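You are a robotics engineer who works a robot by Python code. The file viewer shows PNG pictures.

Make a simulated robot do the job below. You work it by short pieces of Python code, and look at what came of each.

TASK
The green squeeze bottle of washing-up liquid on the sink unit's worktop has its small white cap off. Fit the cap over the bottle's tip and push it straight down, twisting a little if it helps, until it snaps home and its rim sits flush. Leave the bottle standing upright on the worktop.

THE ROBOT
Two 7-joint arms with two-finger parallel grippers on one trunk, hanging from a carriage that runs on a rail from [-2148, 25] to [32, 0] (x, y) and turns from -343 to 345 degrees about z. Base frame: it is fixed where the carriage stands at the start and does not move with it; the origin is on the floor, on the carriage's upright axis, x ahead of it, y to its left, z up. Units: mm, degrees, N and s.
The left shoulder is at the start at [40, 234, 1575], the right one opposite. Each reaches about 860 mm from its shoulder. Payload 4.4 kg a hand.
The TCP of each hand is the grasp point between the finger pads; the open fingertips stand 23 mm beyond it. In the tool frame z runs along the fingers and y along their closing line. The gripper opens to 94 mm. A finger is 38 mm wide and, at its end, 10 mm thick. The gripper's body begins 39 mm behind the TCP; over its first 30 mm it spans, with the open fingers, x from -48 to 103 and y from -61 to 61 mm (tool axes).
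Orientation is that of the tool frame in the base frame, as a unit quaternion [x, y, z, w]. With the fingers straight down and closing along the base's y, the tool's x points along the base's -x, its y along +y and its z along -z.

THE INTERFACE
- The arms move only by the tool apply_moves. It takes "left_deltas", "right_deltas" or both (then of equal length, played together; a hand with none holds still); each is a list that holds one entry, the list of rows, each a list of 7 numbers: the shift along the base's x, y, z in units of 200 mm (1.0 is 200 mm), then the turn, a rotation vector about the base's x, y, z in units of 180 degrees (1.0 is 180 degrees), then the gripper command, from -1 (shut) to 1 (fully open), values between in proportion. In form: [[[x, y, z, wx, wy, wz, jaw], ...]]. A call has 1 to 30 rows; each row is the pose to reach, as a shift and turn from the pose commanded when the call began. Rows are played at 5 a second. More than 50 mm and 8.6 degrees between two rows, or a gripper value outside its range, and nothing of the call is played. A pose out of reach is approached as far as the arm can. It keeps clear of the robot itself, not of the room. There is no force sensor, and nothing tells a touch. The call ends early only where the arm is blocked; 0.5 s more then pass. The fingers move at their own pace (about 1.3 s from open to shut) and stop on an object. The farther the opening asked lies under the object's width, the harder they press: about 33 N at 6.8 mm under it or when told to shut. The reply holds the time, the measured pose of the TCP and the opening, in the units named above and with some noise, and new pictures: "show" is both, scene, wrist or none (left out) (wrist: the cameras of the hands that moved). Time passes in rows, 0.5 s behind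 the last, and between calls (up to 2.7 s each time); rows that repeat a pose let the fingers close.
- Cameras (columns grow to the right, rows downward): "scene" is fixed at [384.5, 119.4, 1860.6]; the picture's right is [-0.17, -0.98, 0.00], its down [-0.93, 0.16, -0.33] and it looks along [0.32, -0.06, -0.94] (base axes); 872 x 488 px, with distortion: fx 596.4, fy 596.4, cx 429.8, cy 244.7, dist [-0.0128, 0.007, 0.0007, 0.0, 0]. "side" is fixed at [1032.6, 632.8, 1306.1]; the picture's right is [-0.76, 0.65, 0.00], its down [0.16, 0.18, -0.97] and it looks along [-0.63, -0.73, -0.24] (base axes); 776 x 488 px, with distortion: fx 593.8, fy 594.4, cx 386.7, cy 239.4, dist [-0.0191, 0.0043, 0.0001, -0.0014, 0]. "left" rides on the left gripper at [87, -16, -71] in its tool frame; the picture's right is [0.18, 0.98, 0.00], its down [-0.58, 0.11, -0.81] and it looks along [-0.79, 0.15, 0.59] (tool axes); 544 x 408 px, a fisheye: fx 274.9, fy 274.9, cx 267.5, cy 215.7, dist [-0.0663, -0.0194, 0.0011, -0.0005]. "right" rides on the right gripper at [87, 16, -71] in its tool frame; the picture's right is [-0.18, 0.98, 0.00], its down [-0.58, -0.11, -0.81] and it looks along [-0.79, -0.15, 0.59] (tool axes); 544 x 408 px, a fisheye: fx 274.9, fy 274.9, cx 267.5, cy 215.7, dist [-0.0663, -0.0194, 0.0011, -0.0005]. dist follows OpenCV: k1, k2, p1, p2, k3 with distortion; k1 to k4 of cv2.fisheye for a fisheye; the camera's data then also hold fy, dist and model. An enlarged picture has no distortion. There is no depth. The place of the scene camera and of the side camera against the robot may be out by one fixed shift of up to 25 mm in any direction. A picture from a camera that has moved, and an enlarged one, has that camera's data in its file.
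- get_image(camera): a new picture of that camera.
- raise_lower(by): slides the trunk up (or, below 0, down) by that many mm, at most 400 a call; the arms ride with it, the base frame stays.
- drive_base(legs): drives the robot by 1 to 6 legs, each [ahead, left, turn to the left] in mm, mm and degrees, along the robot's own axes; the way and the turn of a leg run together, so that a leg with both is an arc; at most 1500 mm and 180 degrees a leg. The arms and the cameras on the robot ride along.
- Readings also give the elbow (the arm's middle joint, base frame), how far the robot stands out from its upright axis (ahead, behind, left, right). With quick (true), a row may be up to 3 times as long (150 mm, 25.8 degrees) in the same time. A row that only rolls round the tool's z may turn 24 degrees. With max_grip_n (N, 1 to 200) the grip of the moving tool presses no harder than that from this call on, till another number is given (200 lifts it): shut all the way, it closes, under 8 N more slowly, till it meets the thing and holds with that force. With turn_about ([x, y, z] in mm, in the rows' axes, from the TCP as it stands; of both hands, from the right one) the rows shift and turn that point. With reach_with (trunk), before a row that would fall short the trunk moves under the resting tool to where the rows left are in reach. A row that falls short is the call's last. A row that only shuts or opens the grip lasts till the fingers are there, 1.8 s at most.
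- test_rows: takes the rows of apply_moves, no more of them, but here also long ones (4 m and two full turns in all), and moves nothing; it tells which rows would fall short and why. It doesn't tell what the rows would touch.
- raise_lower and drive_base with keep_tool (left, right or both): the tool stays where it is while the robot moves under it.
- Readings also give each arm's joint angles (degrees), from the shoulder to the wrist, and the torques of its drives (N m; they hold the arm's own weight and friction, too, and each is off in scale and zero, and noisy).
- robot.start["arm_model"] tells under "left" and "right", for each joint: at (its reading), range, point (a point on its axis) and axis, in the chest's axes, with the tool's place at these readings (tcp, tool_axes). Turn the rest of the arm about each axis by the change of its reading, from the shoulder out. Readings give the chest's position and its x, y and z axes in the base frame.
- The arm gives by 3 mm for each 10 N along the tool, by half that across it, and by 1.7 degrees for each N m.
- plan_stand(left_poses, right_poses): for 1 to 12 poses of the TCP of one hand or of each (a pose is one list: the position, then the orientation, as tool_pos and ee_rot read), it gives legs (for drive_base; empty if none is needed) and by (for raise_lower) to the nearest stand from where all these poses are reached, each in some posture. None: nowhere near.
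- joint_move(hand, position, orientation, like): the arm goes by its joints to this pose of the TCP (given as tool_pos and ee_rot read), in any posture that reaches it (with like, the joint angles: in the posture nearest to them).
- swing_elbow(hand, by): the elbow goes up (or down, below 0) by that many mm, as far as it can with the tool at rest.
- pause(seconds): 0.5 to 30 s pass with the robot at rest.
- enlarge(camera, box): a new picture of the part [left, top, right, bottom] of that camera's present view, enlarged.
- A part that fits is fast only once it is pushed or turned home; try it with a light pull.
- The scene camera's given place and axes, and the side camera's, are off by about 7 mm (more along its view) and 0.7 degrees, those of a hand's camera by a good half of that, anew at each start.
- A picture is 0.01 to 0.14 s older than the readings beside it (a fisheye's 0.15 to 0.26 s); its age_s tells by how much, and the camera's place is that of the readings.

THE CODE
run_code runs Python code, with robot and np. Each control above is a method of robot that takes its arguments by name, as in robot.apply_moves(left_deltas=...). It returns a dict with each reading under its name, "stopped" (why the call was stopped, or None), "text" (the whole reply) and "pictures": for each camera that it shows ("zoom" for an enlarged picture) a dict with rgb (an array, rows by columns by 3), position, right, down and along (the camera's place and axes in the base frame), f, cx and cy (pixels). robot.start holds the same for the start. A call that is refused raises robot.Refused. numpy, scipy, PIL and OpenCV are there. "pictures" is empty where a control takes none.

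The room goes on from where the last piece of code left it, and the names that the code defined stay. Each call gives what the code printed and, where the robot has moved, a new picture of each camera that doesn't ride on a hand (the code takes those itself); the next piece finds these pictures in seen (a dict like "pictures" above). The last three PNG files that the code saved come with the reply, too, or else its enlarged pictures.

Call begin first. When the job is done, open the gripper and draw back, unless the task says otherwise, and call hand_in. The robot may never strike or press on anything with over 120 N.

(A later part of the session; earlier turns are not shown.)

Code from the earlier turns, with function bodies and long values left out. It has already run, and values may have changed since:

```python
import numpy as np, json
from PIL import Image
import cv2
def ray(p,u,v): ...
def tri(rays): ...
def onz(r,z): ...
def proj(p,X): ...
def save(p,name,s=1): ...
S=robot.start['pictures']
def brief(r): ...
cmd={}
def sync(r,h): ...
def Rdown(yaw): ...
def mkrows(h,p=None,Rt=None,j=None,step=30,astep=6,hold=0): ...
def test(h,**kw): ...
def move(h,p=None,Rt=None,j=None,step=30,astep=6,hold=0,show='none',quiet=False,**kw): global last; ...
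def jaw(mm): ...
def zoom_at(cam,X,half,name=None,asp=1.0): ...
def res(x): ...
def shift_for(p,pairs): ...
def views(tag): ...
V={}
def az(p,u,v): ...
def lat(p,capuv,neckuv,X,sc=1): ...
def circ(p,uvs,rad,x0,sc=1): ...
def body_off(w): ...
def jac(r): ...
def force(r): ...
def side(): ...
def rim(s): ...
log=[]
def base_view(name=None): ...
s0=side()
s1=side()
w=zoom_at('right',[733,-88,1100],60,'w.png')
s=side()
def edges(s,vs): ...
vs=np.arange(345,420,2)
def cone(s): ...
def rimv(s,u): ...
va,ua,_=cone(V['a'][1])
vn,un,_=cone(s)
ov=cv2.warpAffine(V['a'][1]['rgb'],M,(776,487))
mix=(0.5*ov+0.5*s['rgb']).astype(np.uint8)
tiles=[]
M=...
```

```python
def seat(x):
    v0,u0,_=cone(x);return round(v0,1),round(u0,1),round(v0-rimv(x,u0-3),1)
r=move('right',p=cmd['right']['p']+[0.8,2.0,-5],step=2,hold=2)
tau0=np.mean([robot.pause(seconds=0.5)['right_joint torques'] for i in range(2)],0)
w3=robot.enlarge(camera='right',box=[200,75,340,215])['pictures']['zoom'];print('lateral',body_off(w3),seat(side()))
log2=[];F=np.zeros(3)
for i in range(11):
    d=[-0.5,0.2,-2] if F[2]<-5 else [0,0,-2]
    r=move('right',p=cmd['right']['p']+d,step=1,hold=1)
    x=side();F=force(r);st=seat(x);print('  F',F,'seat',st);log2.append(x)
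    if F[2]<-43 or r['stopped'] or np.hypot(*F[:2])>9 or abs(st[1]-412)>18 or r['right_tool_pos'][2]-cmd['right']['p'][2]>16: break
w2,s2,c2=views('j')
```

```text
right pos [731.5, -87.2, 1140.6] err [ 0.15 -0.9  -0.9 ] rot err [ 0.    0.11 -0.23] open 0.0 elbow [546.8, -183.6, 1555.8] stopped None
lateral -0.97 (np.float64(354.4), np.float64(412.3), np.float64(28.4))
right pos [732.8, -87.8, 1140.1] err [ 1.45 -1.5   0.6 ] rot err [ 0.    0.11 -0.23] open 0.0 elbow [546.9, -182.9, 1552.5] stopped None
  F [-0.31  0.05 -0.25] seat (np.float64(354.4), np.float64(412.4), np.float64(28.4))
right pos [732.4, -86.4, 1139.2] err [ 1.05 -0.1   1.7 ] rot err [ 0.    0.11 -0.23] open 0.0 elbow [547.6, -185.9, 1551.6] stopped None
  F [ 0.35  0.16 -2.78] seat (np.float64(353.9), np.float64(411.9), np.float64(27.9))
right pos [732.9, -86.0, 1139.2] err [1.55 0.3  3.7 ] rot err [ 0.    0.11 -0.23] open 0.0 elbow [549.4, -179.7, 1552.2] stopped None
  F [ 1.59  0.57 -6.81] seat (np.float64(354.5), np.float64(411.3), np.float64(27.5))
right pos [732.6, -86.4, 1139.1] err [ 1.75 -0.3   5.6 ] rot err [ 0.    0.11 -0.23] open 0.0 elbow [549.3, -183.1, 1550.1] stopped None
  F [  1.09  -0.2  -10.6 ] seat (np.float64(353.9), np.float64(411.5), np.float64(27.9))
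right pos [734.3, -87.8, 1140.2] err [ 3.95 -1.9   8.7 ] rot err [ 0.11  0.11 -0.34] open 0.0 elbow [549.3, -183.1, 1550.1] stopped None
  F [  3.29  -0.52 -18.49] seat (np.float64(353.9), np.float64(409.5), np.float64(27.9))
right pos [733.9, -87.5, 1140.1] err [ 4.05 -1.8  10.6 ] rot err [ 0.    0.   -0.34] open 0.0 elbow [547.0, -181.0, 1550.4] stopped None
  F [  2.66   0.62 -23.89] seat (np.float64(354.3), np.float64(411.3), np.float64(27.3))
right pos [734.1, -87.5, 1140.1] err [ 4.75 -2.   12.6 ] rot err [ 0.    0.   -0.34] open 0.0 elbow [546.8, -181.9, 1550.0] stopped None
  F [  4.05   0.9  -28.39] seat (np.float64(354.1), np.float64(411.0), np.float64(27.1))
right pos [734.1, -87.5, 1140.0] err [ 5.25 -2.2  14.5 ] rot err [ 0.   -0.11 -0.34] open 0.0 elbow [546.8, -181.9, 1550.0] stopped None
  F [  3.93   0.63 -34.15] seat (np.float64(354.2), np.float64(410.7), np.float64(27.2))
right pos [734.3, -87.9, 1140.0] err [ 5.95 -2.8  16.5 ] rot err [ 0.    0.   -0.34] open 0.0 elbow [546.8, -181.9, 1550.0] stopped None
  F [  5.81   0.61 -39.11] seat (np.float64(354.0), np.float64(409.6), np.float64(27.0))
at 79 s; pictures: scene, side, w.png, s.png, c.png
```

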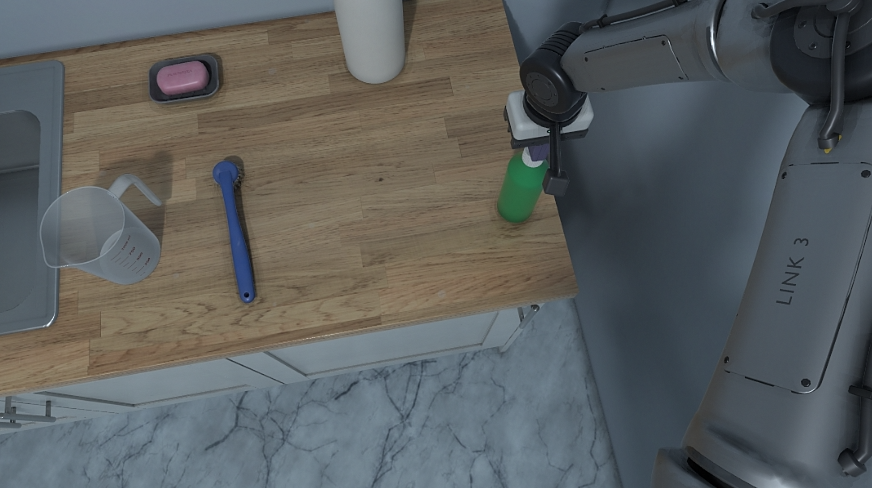

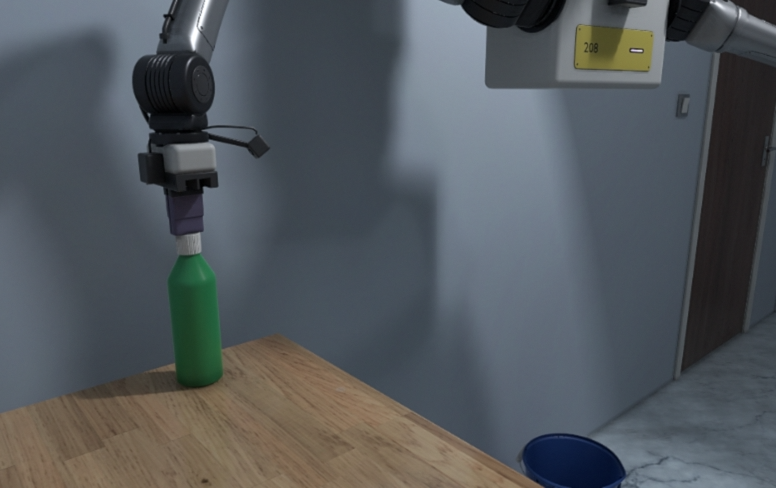

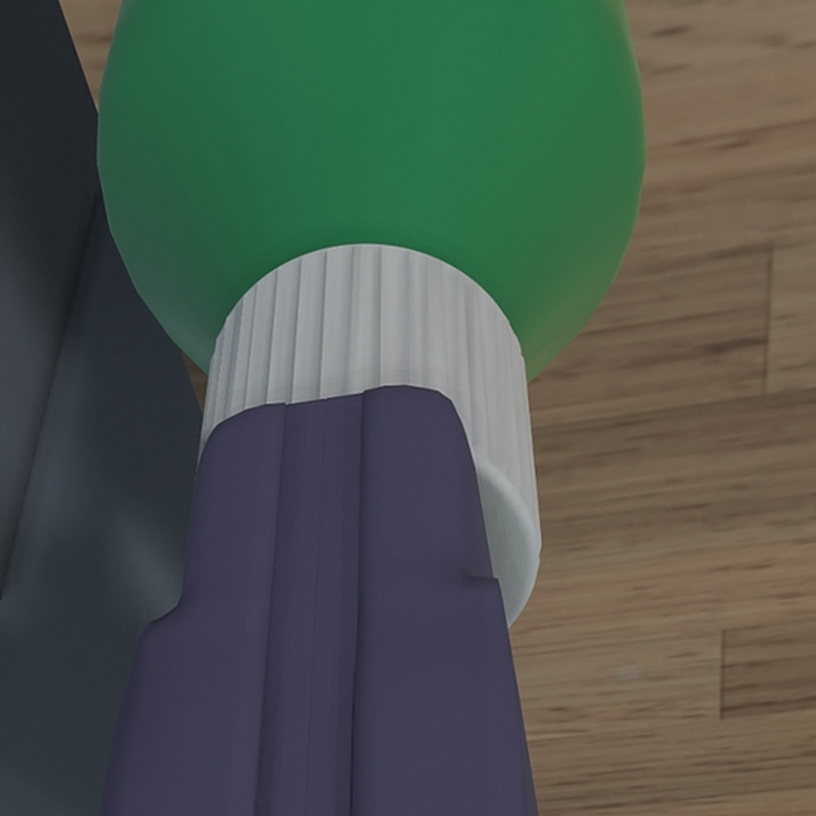

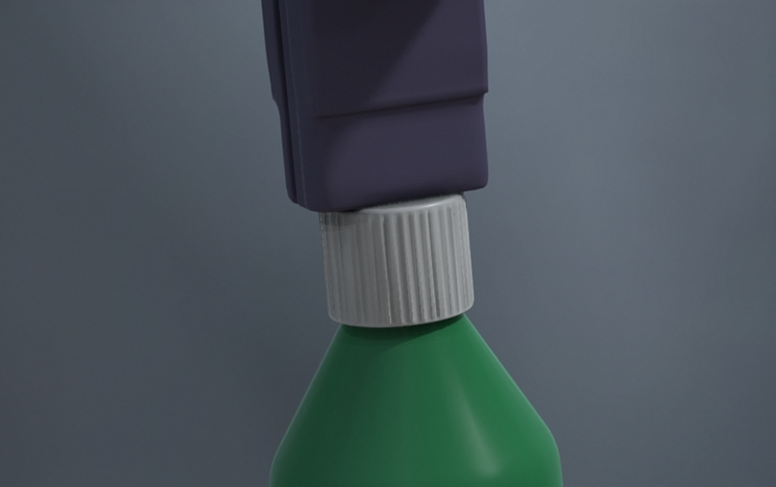

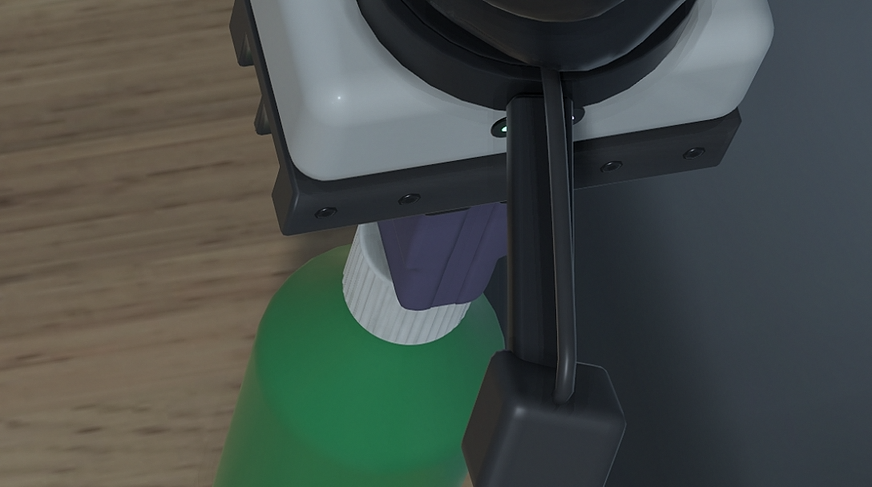

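```python
r=move('right',p=cmd['right']['p']+[3.5,-1.4,15],step=1.5,hold=1);print(force(r))
r=move('right',p=cmd['right']['p']+[0,0,12],step=3)
r=move('right',p=cmd['right']['p']+[0,0,70],step=20)
r=move('right',p=[660,60,1260],j=1,step=30,hold=3)
r=robot.pause(seconds=2)
sf=side();print(seat(sf));save(sf,'s.png')
base_view('b.png')
a=np.asarray(S['scene']['rgb']);b=robot.get_image(camera='scene')['pictures']['scene']['rgb']
Image.fromarray(((a.astype(int)+b)//2).astype(np.uint8)).save('mix.png')
```

```text
right pos [732.9, -88.3, 1139.0] err [ 1.05 -1.8   0.5 ] rot err [ 0.11  0.11 -0.34] open 0.0 elbow [546.7, -184.4, 1550.0] stopped None
[-1.28  0.27  1.55]
right pos [732.1, -87.3, 1150.7] err [ 0.25 -0.8   0.2 ] rot err [ 0.11  0.11 -0.34] open 0.0 elbow [544.3, -189.0, 1560.8] stopped None
right pos [734.8, -87.5, 1221.6] err [ 2.95 -1.    1.1 ] rot err [ 0.11  0.11 -0.34] open 0.0 elbow [520.6, -205.2, 1598.6] stopped None
right pos [662.3, 60.3, 1259.0] err [ 2.3  0.3 -1. ] rot err [-0.23  0.   -0.23] open 94.0 elbow [530.5, -147.7, 1630.7] stopped None
(np.float64(354.1), np.float64(411.5), np.float64(28.1))
at 88 s; pictures: scene, side, s.png, b.png, mix.png
```

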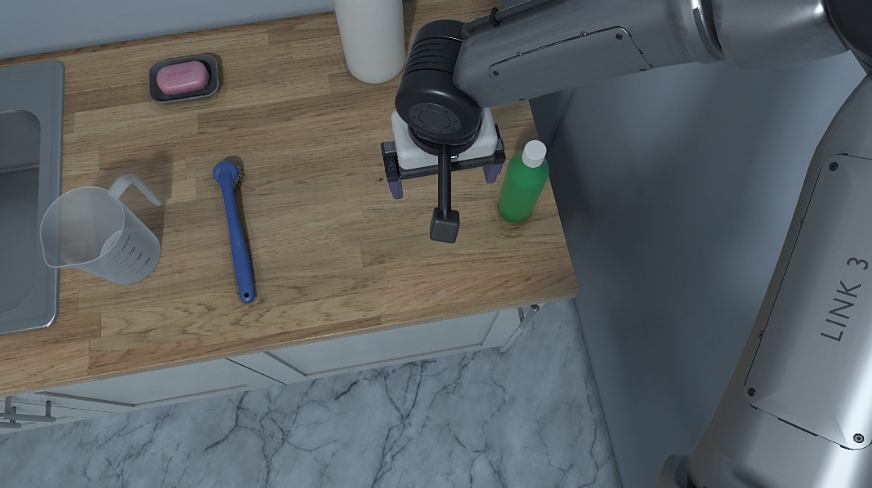

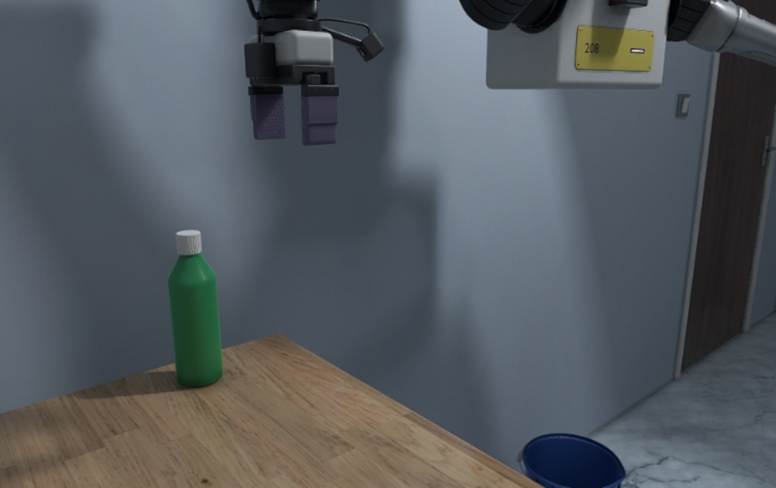

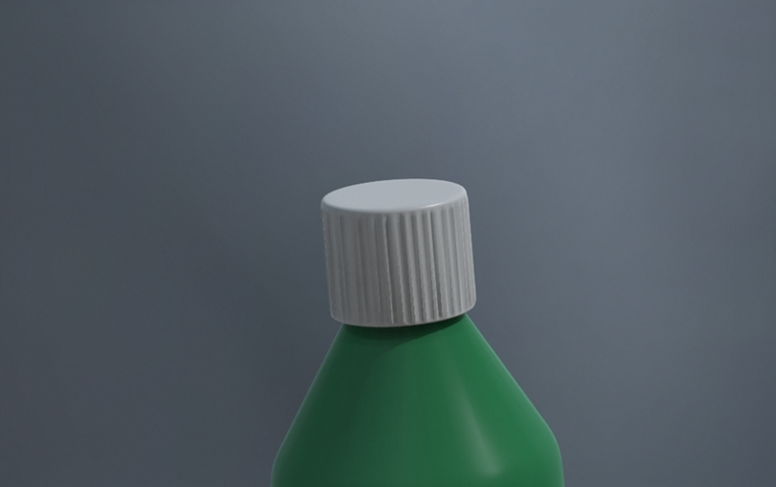

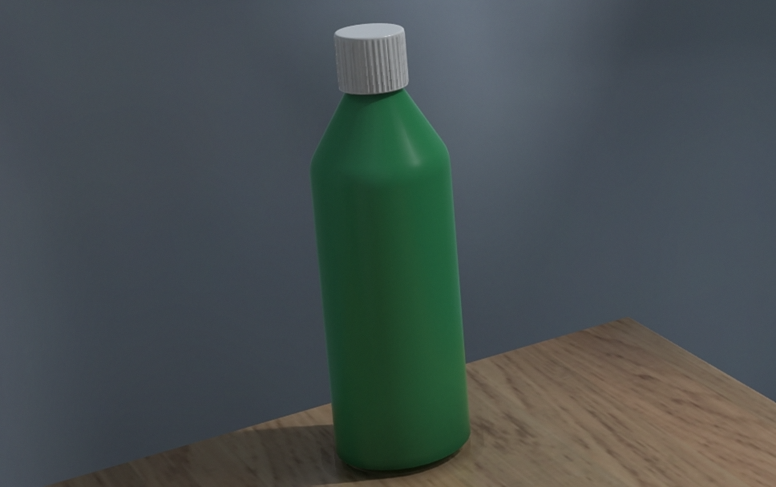

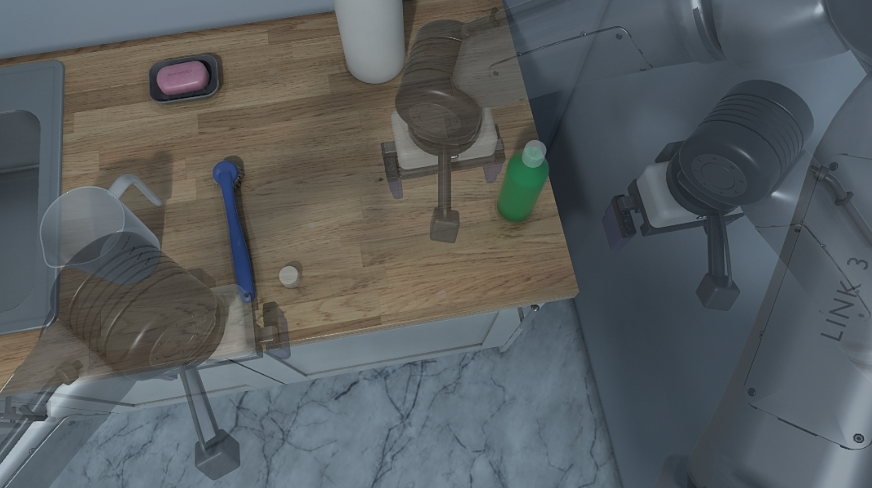

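Request:
hand_in()

```text
Handed in.
```

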